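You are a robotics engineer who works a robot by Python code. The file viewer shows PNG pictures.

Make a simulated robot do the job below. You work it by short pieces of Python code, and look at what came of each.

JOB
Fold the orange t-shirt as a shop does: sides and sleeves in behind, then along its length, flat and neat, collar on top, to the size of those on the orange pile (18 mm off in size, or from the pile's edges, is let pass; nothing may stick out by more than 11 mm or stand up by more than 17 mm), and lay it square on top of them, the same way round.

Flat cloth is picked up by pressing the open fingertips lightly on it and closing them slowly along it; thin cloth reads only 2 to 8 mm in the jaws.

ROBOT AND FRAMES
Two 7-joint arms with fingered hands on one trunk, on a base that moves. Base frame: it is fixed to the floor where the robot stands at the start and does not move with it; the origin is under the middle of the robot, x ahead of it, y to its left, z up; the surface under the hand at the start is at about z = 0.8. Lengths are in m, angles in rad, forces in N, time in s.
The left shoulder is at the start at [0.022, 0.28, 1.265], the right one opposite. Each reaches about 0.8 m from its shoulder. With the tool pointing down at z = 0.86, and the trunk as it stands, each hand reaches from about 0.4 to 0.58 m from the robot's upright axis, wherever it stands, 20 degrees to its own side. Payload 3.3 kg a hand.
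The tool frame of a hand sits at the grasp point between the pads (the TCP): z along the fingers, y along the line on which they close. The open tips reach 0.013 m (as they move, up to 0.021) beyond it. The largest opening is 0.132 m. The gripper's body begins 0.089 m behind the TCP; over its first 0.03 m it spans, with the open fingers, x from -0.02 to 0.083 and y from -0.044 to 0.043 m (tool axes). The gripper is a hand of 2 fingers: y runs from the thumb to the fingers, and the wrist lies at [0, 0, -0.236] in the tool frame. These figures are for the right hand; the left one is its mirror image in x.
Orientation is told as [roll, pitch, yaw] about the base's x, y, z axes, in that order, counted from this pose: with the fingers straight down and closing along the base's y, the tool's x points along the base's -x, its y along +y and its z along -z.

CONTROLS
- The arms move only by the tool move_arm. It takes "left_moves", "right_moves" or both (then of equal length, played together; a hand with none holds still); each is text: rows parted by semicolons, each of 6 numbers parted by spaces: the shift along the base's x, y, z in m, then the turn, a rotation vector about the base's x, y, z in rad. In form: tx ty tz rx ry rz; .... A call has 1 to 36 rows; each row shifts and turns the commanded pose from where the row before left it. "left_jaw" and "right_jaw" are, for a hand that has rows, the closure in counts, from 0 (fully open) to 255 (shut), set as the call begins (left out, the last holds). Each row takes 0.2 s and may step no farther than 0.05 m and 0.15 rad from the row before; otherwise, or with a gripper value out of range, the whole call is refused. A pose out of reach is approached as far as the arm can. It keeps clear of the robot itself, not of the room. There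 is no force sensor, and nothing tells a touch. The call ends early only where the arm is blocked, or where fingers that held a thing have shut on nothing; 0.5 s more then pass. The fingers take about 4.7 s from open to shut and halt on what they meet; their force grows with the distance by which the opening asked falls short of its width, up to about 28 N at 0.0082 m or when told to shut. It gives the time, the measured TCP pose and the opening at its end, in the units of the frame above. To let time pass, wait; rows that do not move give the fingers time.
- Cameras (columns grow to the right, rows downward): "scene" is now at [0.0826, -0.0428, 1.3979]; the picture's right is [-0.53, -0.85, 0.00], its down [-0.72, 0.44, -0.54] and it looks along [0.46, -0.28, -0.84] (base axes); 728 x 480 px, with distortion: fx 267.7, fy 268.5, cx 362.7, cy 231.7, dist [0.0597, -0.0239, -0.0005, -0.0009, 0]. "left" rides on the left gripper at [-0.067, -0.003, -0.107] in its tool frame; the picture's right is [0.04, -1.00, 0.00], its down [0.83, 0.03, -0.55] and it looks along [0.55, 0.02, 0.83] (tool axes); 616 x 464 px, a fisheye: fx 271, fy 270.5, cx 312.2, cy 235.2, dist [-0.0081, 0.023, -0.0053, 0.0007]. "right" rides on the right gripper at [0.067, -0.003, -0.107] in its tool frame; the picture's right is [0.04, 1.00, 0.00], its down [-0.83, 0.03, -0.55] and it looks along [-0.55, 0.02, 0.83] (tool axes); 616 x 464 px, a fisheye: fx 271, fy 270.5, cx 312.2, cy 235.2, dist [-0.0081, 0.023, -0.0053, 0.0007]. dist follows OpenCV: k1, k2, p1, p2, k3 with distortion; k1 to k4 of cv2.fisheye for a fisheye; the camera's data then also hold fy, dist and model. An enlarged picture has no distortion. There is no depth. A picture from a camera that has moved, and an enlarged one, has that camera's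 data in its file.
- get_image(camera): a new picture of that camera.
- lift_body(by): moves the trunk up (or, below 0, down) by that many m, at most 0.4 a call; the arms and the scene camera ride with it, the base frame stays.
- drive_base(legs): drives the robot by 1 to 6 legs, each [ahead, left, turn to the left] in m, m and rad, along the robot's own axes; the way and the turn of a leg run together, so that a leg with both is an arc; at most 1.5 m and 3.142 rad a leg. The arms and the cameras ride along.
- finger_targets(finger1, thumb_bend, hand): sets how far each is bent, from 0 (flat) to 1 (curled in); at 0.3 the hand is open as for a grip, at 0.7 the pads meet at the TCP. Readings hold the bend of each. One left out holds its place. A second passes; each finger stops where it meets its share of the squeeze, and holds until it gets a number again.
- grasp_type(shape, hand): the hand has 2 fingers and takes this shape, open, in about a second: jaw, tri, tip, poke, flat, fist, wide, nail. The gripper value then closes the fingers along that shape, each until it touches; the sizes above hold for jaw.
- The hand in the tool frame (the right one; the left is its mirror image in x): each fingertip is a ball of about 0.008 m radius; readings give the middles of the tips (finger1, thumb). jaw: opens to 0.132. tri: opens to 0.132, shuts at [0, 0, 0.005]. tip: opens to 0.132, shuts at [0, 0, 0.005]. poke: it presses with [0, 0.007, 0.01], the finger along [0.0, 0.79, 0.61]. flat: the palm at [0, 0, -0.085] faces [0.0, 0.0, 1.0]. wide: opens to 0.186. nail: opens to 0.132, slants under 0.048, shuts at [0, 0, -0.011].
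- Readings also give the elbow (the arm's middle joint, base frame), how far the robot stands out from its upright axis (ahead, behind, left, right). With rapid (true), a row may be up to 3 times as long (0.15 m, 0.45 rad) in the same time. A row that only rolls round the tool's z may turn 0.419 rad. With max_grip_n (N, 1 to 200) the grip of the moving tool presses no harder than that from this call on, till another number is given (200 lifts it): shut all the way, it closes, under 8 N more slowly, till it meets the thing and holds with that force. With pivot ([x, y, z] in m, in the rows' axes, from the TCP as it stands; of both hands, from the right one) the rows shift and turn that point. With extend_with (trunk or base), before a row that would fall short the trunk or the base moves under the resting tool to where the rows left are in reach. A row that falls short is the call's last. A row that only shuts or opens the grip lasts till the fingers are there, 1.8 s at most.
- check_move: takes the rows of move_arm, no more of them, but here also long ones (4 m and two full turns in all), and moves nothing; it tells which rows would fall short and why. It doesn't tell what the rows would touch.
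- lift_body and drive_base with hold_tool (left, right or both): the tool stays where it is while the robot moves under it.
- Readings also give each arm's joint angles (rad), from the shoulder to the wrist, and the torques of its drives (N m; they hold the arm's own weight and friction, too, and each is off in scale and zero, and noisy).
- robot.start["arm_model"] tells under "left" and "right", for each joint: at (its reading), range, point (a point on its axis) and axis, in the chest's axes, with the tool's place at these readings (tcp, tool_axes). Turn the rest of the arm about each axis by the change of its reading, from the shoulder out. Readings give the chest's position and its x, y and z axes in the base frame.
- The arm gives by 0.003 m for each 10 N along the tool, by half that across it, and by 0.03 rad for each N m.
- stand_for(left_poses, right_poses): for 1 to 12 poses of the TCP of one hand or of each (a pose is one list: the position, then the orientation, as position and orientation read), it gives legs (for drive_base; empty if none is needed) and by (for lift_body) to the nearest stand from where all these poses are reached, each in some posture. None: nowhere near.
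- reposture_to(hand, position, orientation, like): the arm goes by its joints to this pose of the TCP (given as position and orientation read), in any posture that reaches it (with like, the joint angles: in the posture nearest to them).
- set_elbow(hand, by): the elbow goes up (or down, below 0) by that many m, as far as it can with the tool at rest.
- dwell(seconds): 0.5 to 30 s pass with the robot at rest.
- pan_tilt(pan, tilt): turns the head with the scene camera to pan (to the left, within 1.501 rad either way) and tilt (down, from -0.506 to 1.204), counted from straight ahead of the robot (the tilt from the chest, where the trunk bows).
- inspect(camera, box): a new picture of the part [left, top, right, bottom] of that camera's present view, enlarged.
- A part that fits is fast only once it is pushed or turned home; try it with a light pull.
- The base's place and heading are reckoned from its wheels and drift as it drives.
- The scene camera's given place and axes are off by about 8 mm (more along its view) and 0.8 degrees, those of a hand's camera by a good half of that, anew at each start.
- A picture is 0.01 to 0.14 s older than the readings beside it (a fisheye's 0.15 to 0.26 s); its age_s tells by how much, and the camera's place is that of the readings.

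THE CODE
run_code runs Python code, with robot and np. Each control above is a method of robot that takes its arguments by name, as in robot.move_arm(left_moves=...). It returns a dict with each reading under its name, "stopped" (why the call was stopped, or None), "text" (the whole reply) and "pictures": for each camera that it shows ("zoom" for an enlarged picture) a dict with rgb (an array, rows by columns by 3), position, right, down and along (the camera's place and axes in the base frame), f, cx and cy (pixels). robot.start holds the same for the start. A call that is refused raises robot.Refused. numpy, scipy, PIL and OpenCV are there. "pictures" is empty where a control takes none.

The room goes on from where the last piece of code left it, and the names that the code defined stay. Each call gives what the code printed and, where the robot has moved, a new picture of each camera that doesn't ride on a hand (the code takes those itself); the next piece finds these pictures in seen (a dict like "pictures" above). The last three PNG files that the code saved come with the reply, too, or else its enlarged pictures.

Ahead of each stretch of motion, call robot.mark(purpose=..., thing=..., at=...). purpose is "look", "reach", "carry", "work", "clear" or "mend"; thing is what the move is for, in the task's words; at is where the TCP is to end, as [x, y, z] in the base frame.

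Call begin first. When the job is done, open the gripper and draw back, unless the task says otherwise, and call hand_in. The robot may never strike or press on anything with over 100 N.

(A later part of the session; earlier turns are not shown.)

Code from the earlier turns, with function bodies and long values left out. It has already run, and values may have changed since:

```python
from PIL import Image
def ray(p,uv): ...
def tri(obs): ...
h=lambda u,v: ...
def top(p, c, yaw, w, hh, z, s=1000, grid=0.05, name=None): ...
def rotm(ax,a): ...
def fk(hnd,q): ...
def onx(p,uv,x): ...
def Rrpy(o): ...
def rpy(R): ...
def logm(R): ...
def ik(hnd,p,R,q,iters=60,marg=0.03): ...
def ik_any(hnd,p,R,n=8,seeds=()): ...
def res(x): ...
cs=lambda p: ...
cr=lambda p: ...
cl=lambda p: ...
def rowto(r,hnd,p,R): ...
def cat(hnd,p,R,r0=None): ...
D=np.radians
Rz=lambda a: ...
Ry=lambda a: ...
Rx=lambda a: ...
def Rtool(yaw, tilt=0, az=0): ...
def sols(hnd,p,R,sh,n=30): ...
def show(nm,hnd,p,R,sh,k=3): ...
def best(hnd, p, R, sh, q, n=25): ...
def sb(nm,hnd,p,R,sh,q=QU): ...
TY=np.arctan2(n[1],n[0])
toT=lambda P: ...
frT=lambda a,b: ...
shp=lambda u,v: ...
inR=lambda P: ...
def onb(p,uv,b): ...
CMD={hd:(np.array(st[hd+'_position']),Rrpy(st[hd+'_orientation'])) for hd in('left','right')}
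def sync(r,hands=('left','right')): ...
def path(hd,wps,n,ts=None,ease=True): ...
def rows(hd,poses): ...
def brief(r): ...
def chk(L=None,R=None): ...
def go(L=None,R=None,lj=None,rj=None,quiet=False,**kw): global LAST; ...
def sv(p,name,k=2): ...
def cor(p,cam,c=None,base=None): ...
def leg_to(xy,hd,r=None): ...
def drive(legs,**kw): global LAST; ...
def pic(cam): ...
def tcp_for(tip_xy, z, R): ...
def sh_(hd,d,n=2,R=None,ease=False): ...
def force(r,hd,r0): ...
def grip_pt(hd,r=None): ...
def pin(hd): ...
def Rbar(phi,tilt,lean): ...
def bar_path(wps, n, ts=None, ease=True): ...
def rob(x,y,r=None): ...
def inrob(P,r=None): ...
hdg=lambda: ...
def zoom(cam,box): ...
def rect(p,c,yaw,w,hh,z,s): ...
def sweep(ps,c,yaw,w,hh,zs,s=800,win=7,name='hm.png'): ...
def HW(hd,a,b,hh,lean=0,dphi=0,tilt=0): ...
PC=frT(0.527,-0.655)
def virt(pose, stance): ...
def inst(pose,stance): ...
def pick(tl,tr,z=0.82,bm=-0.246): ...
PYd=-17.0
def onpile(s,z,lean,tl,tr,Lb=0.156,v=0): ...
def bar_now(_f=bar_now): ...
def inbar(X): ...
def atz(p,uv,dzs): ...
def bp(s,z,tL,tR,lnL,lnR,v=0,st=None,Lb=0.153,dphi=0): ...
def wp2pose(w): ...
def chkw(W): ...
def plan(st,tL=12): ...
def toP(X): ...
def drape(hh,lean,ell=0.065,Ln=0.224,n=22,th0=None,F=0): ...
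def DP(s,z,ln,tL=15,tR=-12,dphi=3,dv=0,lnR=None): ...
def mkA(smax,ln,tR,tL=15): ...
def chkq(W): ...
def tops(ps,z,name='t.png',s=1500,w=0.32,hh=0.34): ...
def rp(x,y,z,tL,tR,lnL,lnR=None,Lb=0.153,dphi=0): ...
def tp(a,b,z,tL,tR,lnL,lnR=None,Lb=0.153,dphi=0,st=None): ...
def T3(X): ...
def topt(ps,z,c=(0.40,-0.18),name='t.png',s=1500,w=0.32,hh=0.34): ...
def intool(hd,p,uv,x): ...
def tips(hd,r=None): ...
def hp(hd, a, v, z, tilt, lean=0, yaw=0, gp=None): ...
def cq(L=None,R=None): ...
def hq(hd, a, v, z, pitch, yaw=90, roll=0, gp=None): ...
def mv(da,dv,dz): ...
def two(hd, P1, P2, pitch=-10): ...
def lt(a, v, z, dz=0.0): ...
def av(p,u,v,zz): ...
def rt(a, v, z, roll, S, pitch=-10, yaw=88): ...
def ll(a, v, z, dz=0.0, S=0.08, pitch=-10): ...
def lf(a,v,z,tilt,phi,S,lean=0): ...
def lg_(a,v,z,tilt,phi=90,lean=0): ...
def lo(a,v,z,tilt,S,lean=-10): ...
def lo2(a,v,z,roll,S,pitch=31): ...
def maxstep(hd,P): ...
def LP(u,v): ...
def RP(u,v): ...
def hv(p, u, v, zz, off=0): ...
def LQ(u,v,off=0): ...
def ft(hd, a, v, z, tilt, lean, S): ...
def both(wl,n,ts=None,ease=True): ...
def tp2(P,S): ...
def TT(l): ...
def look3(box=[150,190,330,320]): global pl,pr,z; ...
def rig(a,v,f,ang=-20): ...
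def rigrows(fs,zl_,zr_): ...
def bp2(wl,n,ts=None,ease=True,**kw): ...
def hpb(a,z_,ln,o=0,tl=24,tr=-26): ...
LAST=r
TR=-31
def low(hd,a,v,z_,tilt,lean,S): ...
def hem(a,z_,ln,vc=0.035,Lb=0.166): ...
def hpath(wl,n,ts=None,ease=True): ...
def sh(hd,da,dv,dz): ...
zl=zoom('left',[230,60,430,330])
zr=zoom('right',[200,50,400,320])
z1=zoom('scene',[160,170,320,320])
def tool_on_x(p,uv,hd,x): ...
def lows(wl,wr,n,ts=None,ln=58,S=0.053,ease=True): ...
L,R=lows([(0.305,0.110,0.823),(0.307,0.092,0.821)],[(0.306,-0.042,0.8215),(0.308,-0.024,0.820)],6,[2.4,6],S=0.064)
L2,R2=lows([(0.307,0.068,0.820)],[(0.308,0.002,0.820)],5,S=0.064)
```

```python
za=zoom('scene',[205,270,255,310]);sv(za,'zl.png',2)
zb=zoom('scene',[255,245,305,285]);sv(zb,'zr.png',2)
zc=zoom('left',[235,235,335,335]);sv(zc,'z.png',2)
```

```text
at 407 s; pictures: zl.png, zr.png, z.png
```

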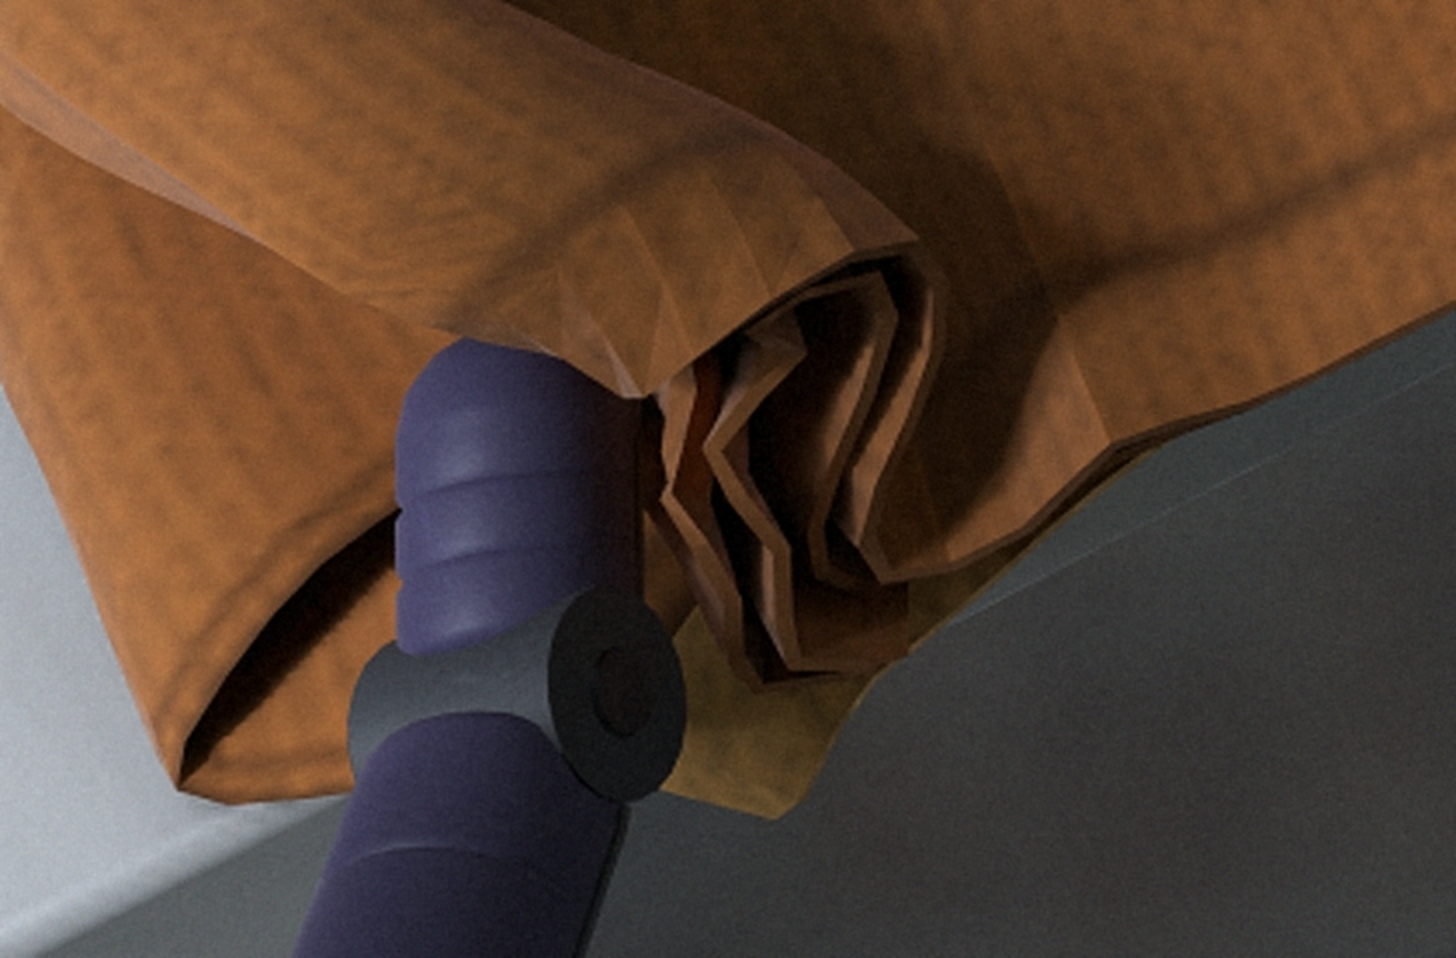

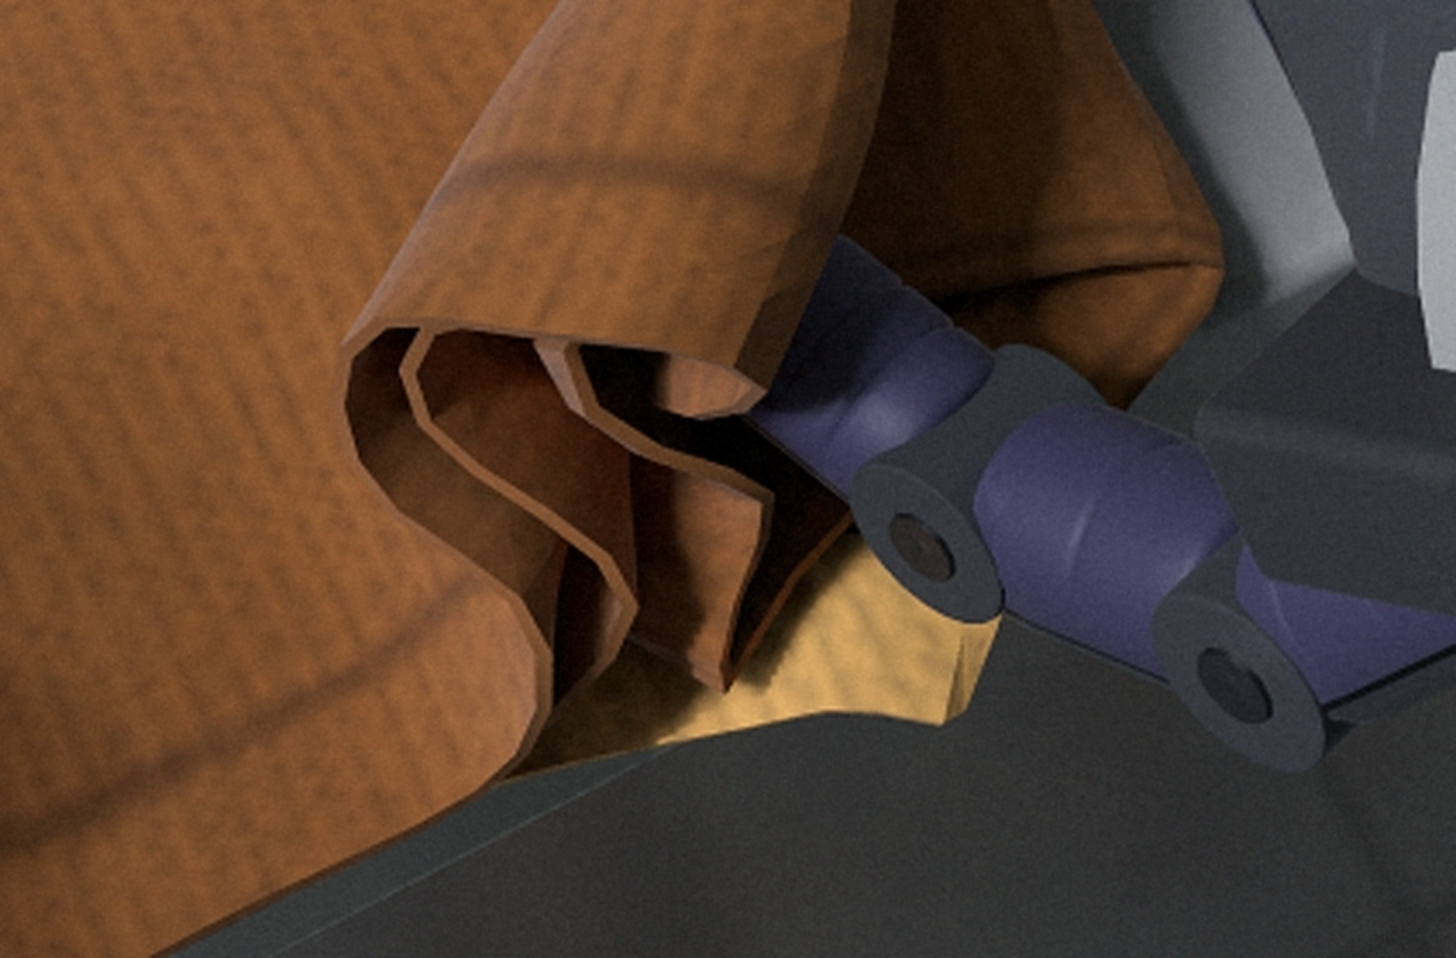

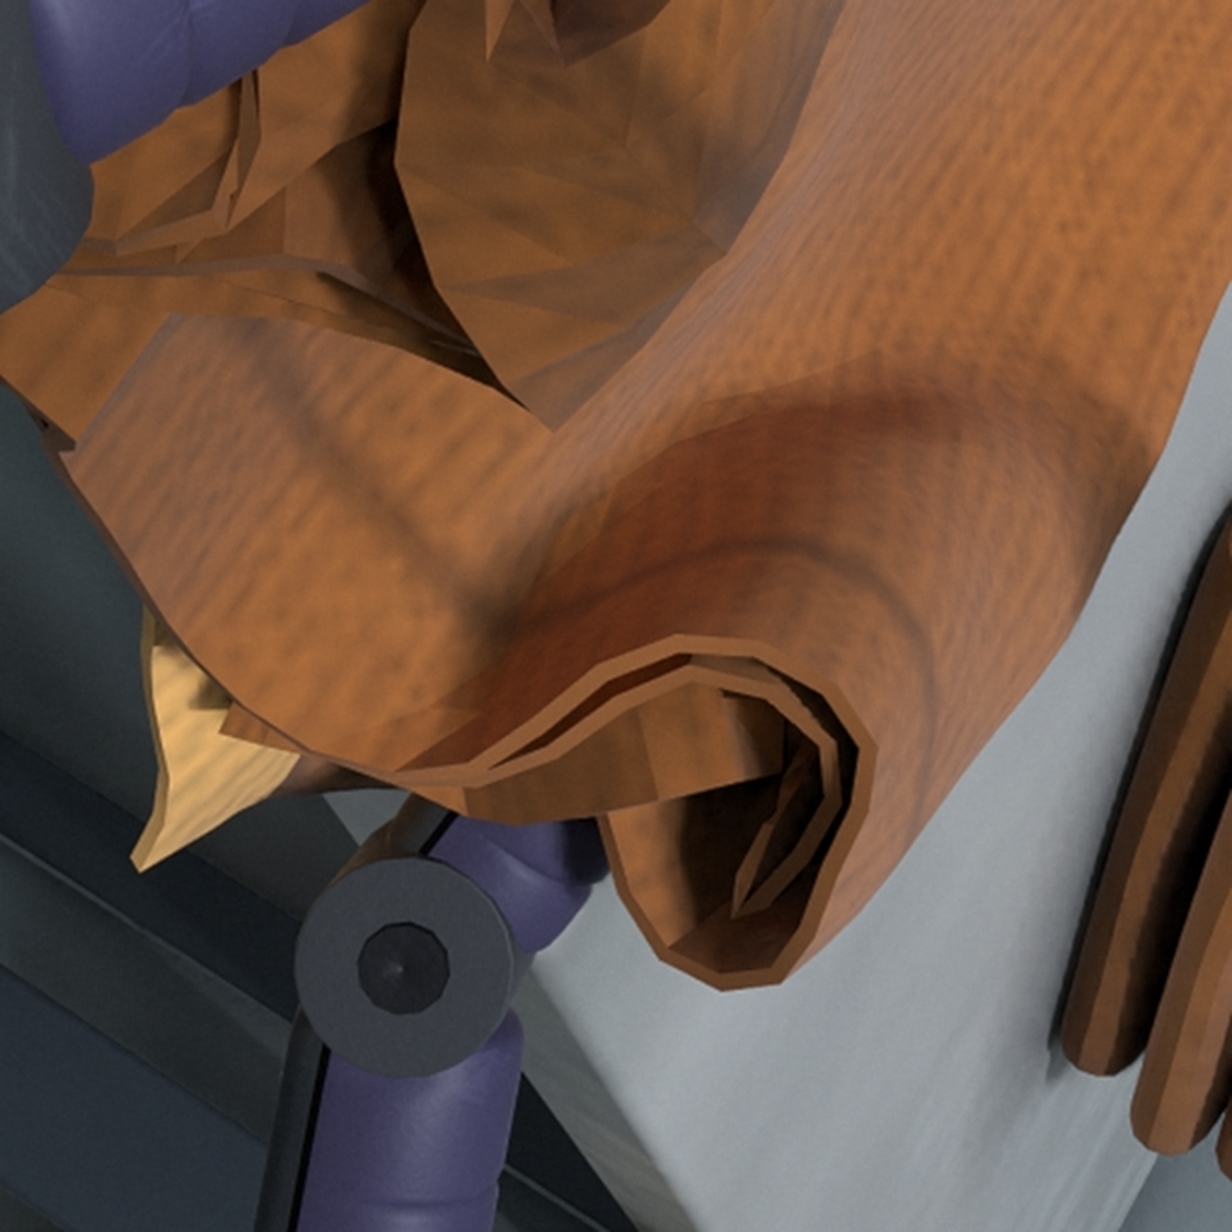

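```python
L,R=lows([(0.306,0.089,0.8165),(0.306,0.075,0.8155)],[(0.307,-0.021,0.816),(0.307,-0.007,0.815)],5,[2,5],S=0.064)
print(cq(L,R))
r=go(L,R,quiet=True);print(tips('left'),tips('right'))
z=zoom('scene',[195,235,305,315]);sv(z,'z.png',2)
pl=pic('left');pr=pic('right')
Image.fromarray(np.hstack([pl['rgb'],pr['rgb']])).resize((1848,696),Image.LANCZOS).save('lr.png')
```

```text
every row is in reach
[[0.3069, -0.1061, 0.818], [0.34, -0.1055, 0.8704]] [[0.3068, -0.1871, 0.8171], [0.34, -0.1872, 0.87]]
at 408 s; pictures: scene, z.png, lr.png
```

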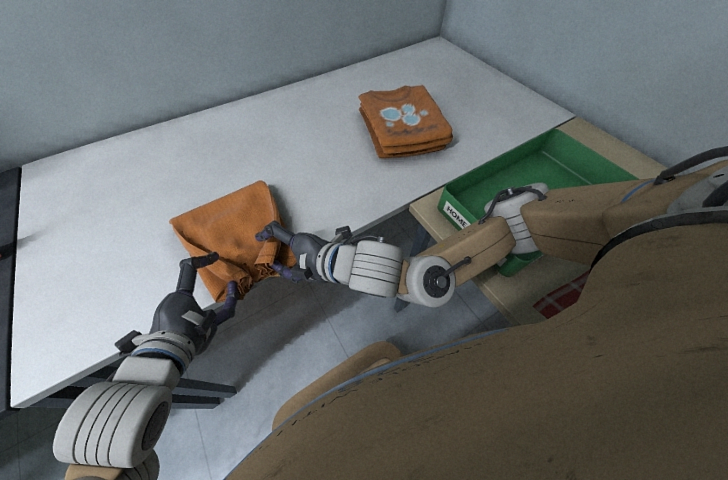

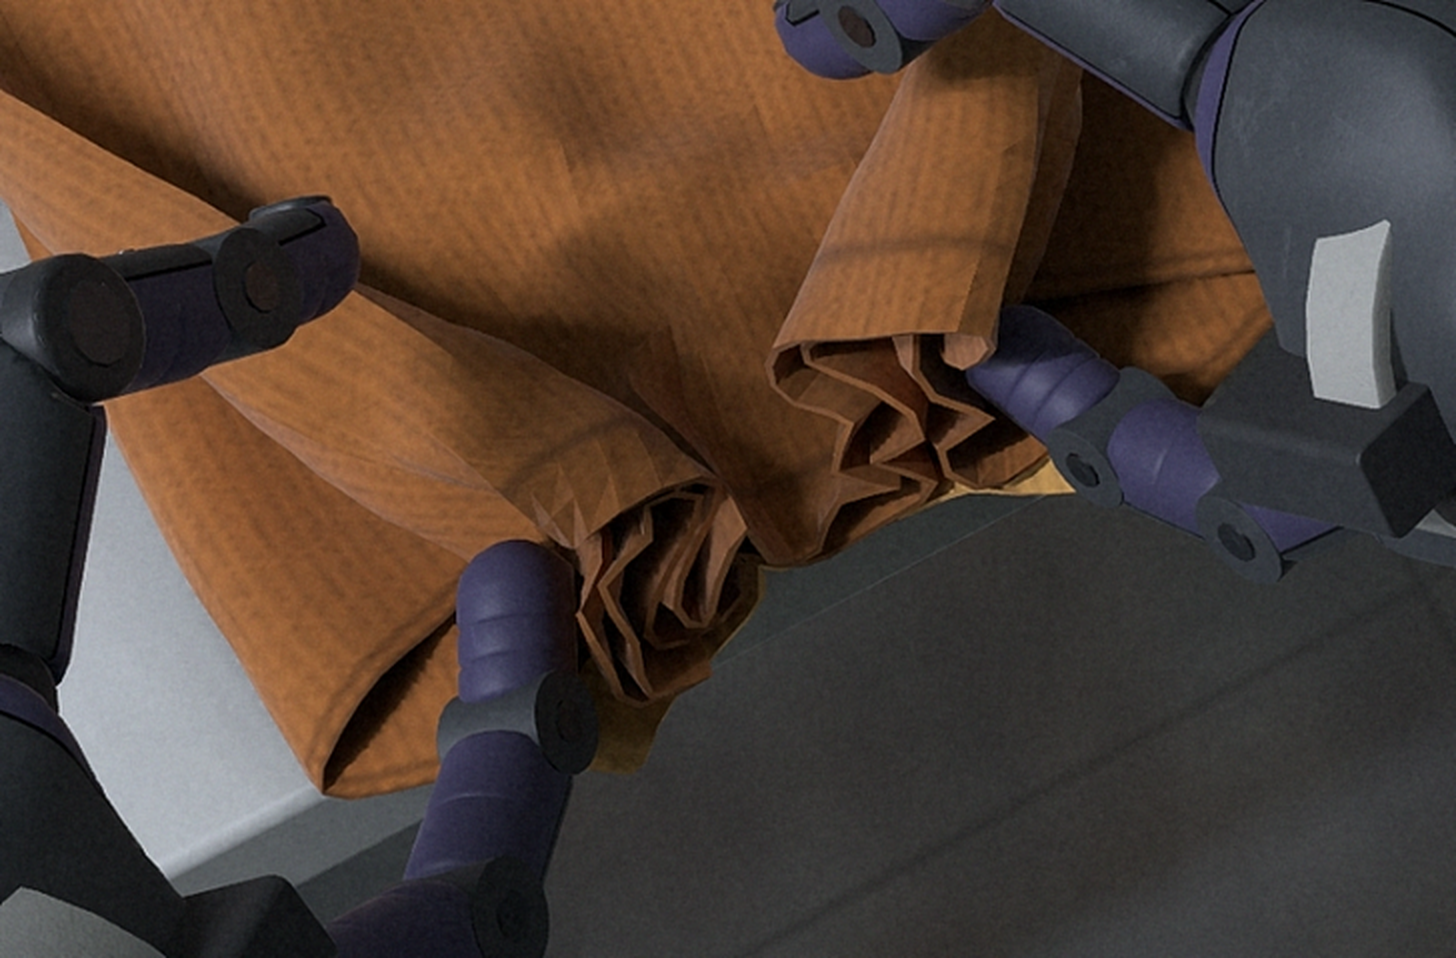

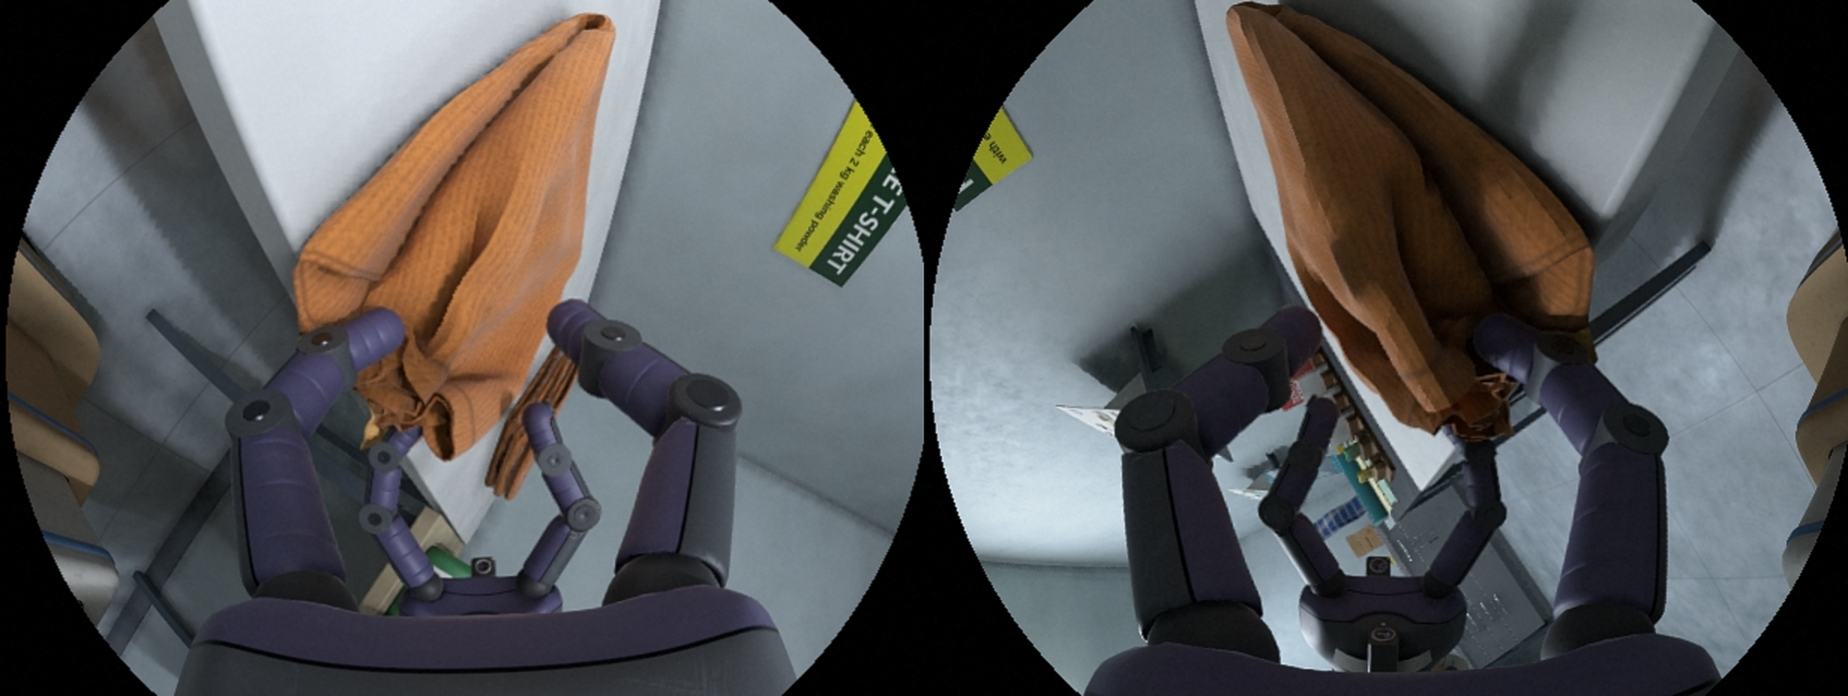

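```python
L,R=lows([(0.306,0.088,0.823),(0.305,0.110,0.825)],[(0.307,-0.020,0.822),(0.306,-0.042,0.824)],6,[2.4,6],S=0.064)
print(cq(L,R))
r=go(L,R,quiet=True);print(tips('left'),tips('right'))
look3([165,215,325,325])
```

```text
every row is in reach
[[0.3051, -0.071, 0.8272], [0.3391, -0.0707, 0.8807]] [[0.3047, -0.2216, 0.8244], [0.3392, -0.2227, 0.8791]]
at 410 s; pictures: scene, lr.png, z.png
```

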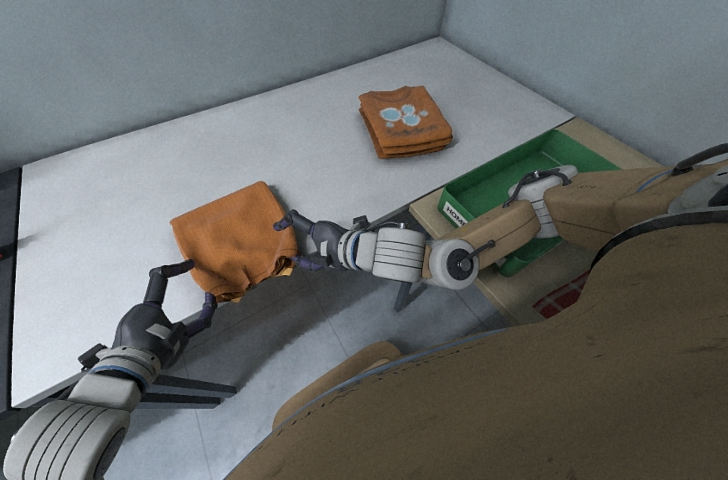

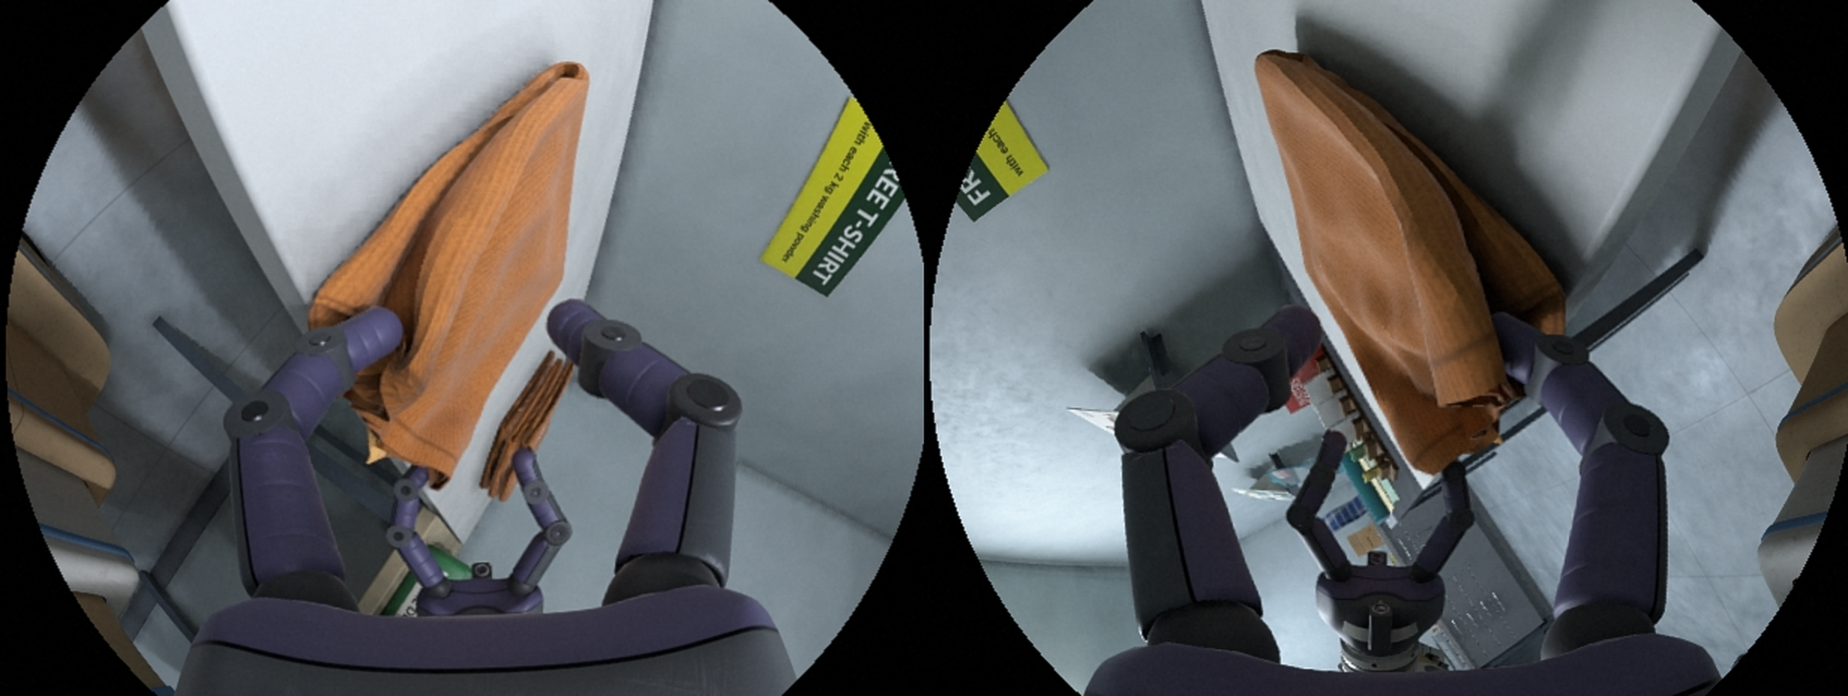

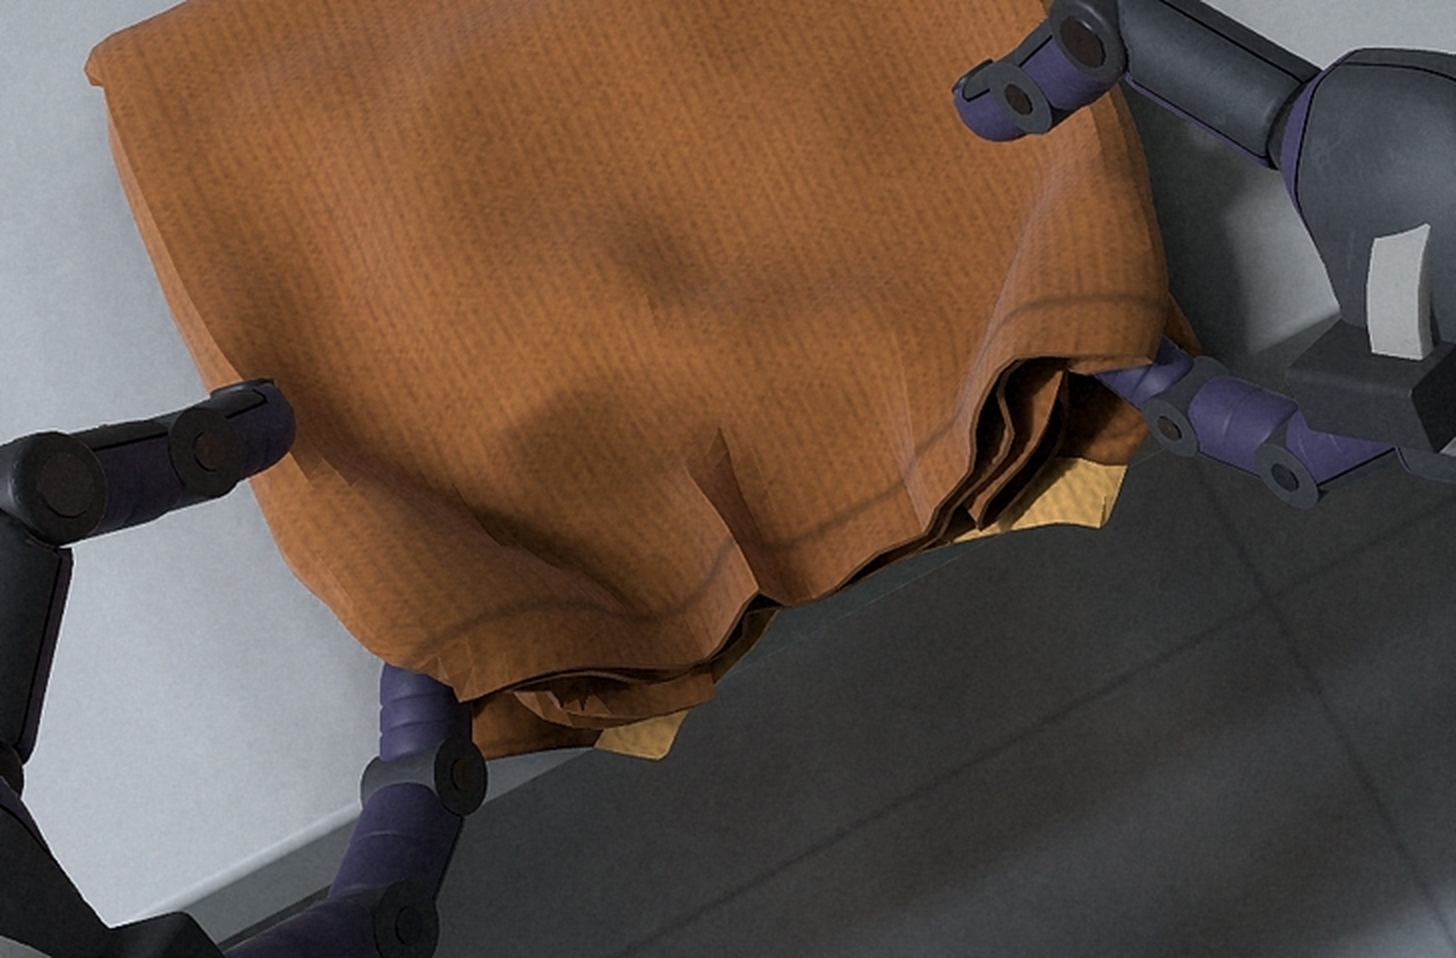

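```python
L,R=lows([(0.298,0.113,0.822),(0.283,0.116,0.818),(0.268,0.117,0.816)],[(0.299,-0.043,0.821),(0.284,-0.045,0.817),(0.269,-0.046,0.815)],6,[1.5,3.8,6],S=0.064)
print(cq(L,R))
r=go(L,R,quiet=True);print(tips('left'),tips('right'))
look3([165,215,325,325]);z1=zoom('scene',[150,170,350,340]);top(z1,frT(0.41,-0.145),TY,0.32,0.38,0.824,s=3200,grid=0.05,name='t.png')
```

```text
every row is in reach
[[0.2681, -0.0639, 0.8186], [0.3021, -0.0635, 0.8721]] [[0.2674, -0.2261, 0.816], [0.3018, -0.2271, 0.8707]]
at 412 s; pictures: scene, lr.png, z.png, t.png
```

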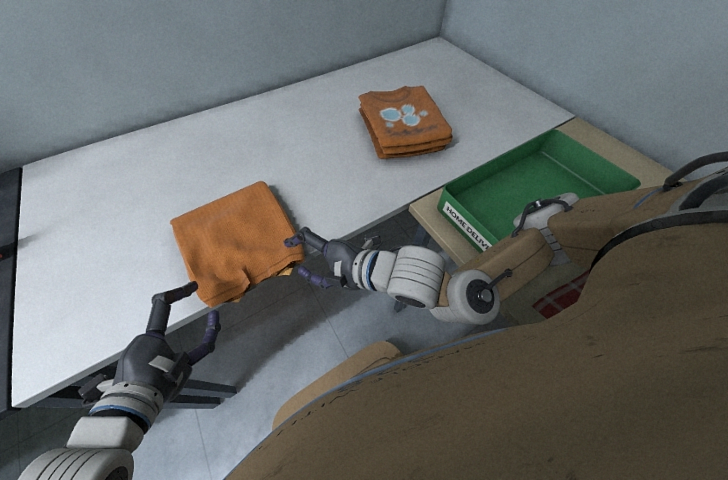

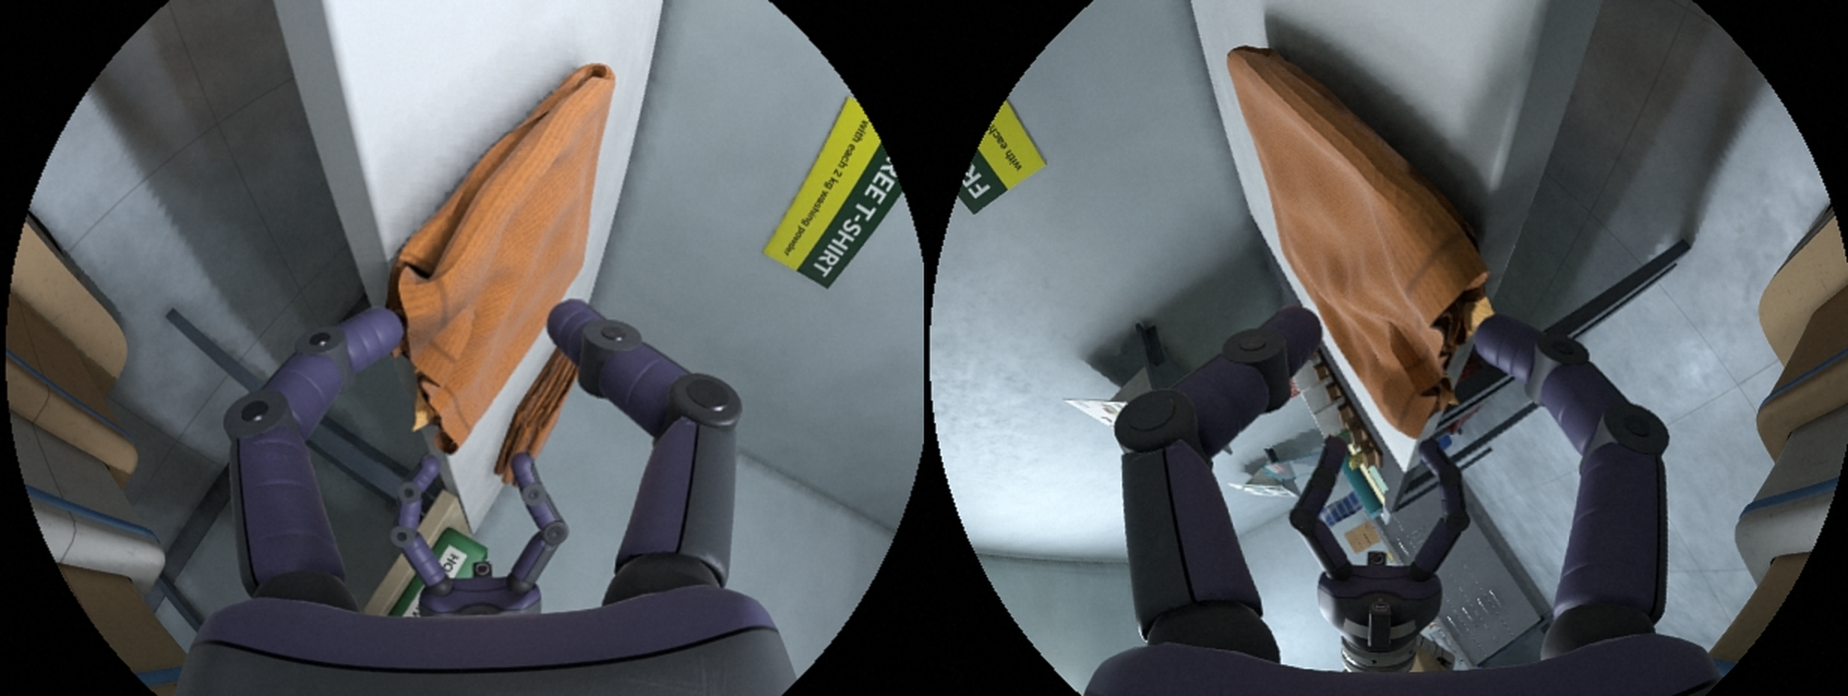

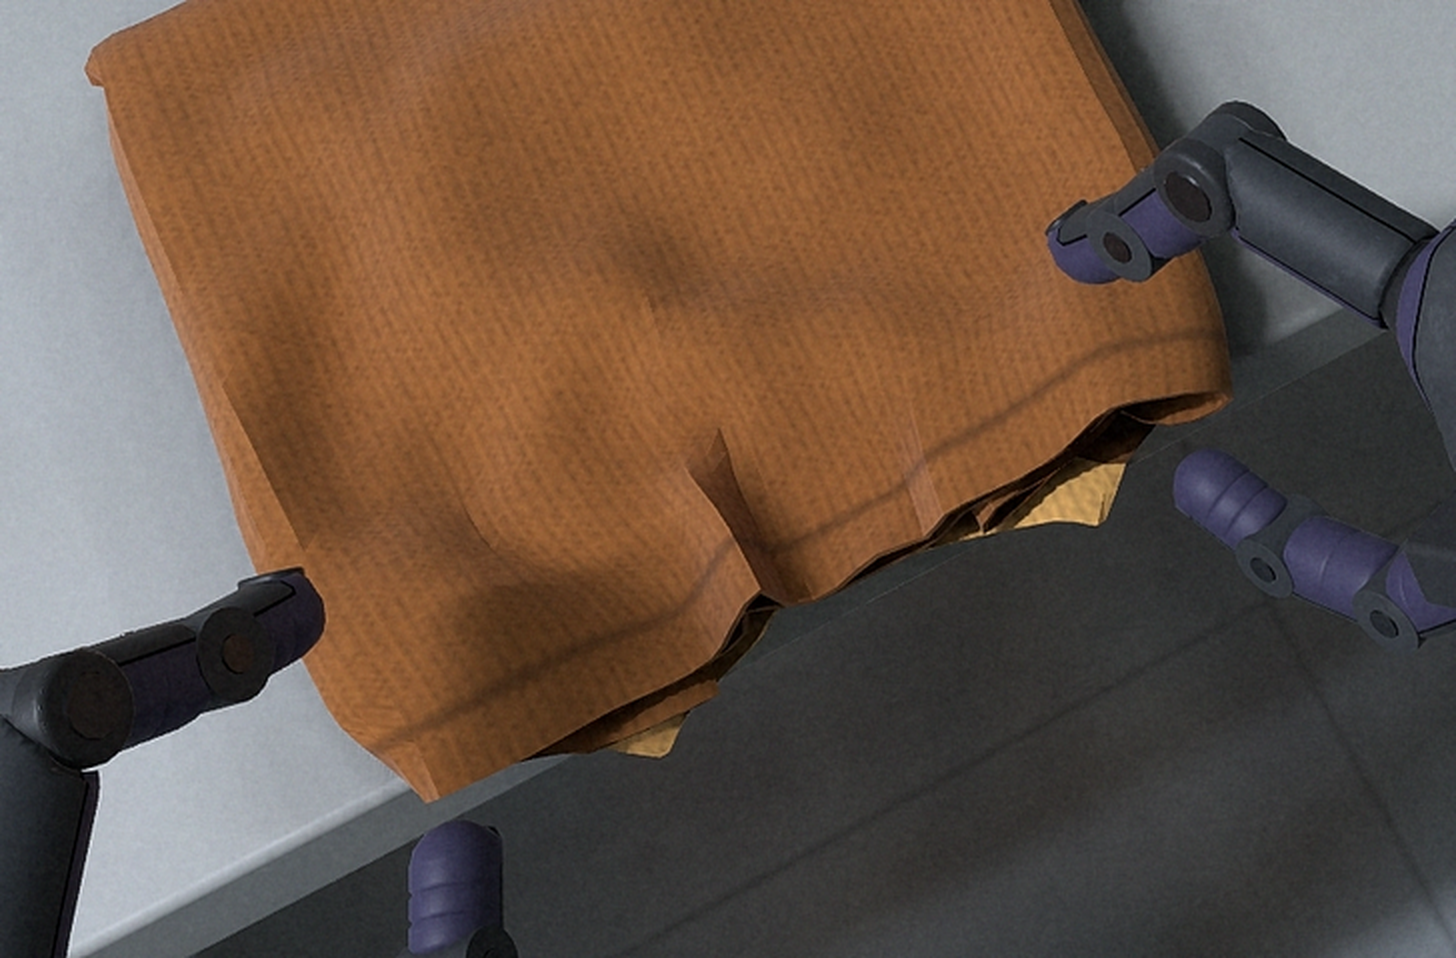

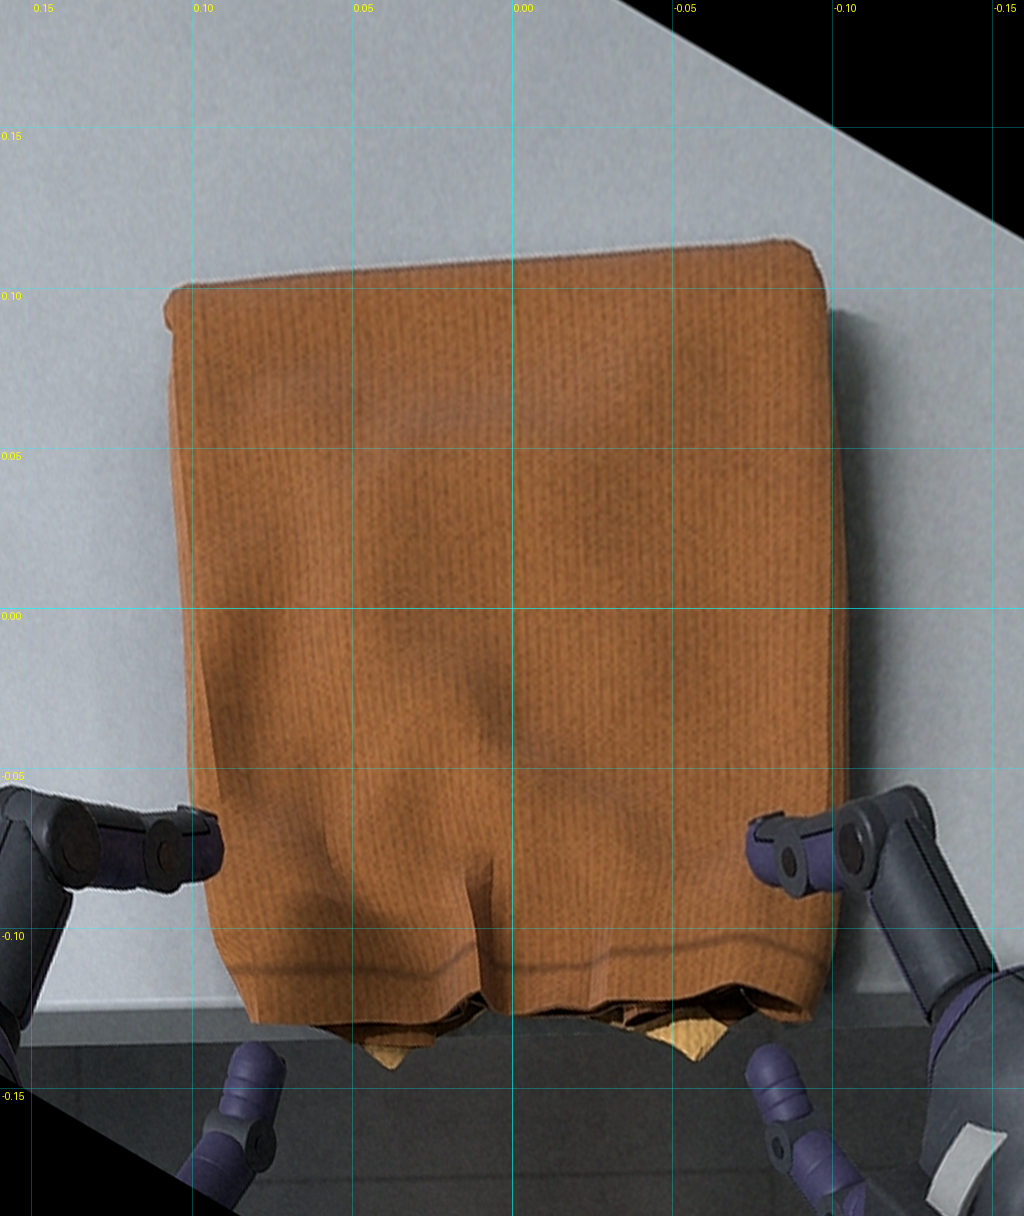

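```python
zp=zoom('scene',[345,75,465,165]);sv(zp,'z.png',2)
top(zp,PC,TY+D(PYd),0.30,0.34,0.855,s=3400,grid=0.05,name='t.png')
zq=zoom('left',[320,225,400,335]);sv(zq,'zl.png',2)
print(PC,PYd)
```

```text
[ 0.2266 -0.8096] -17.0
at 412 s; pictures: z.png, t.png, zl.png
```

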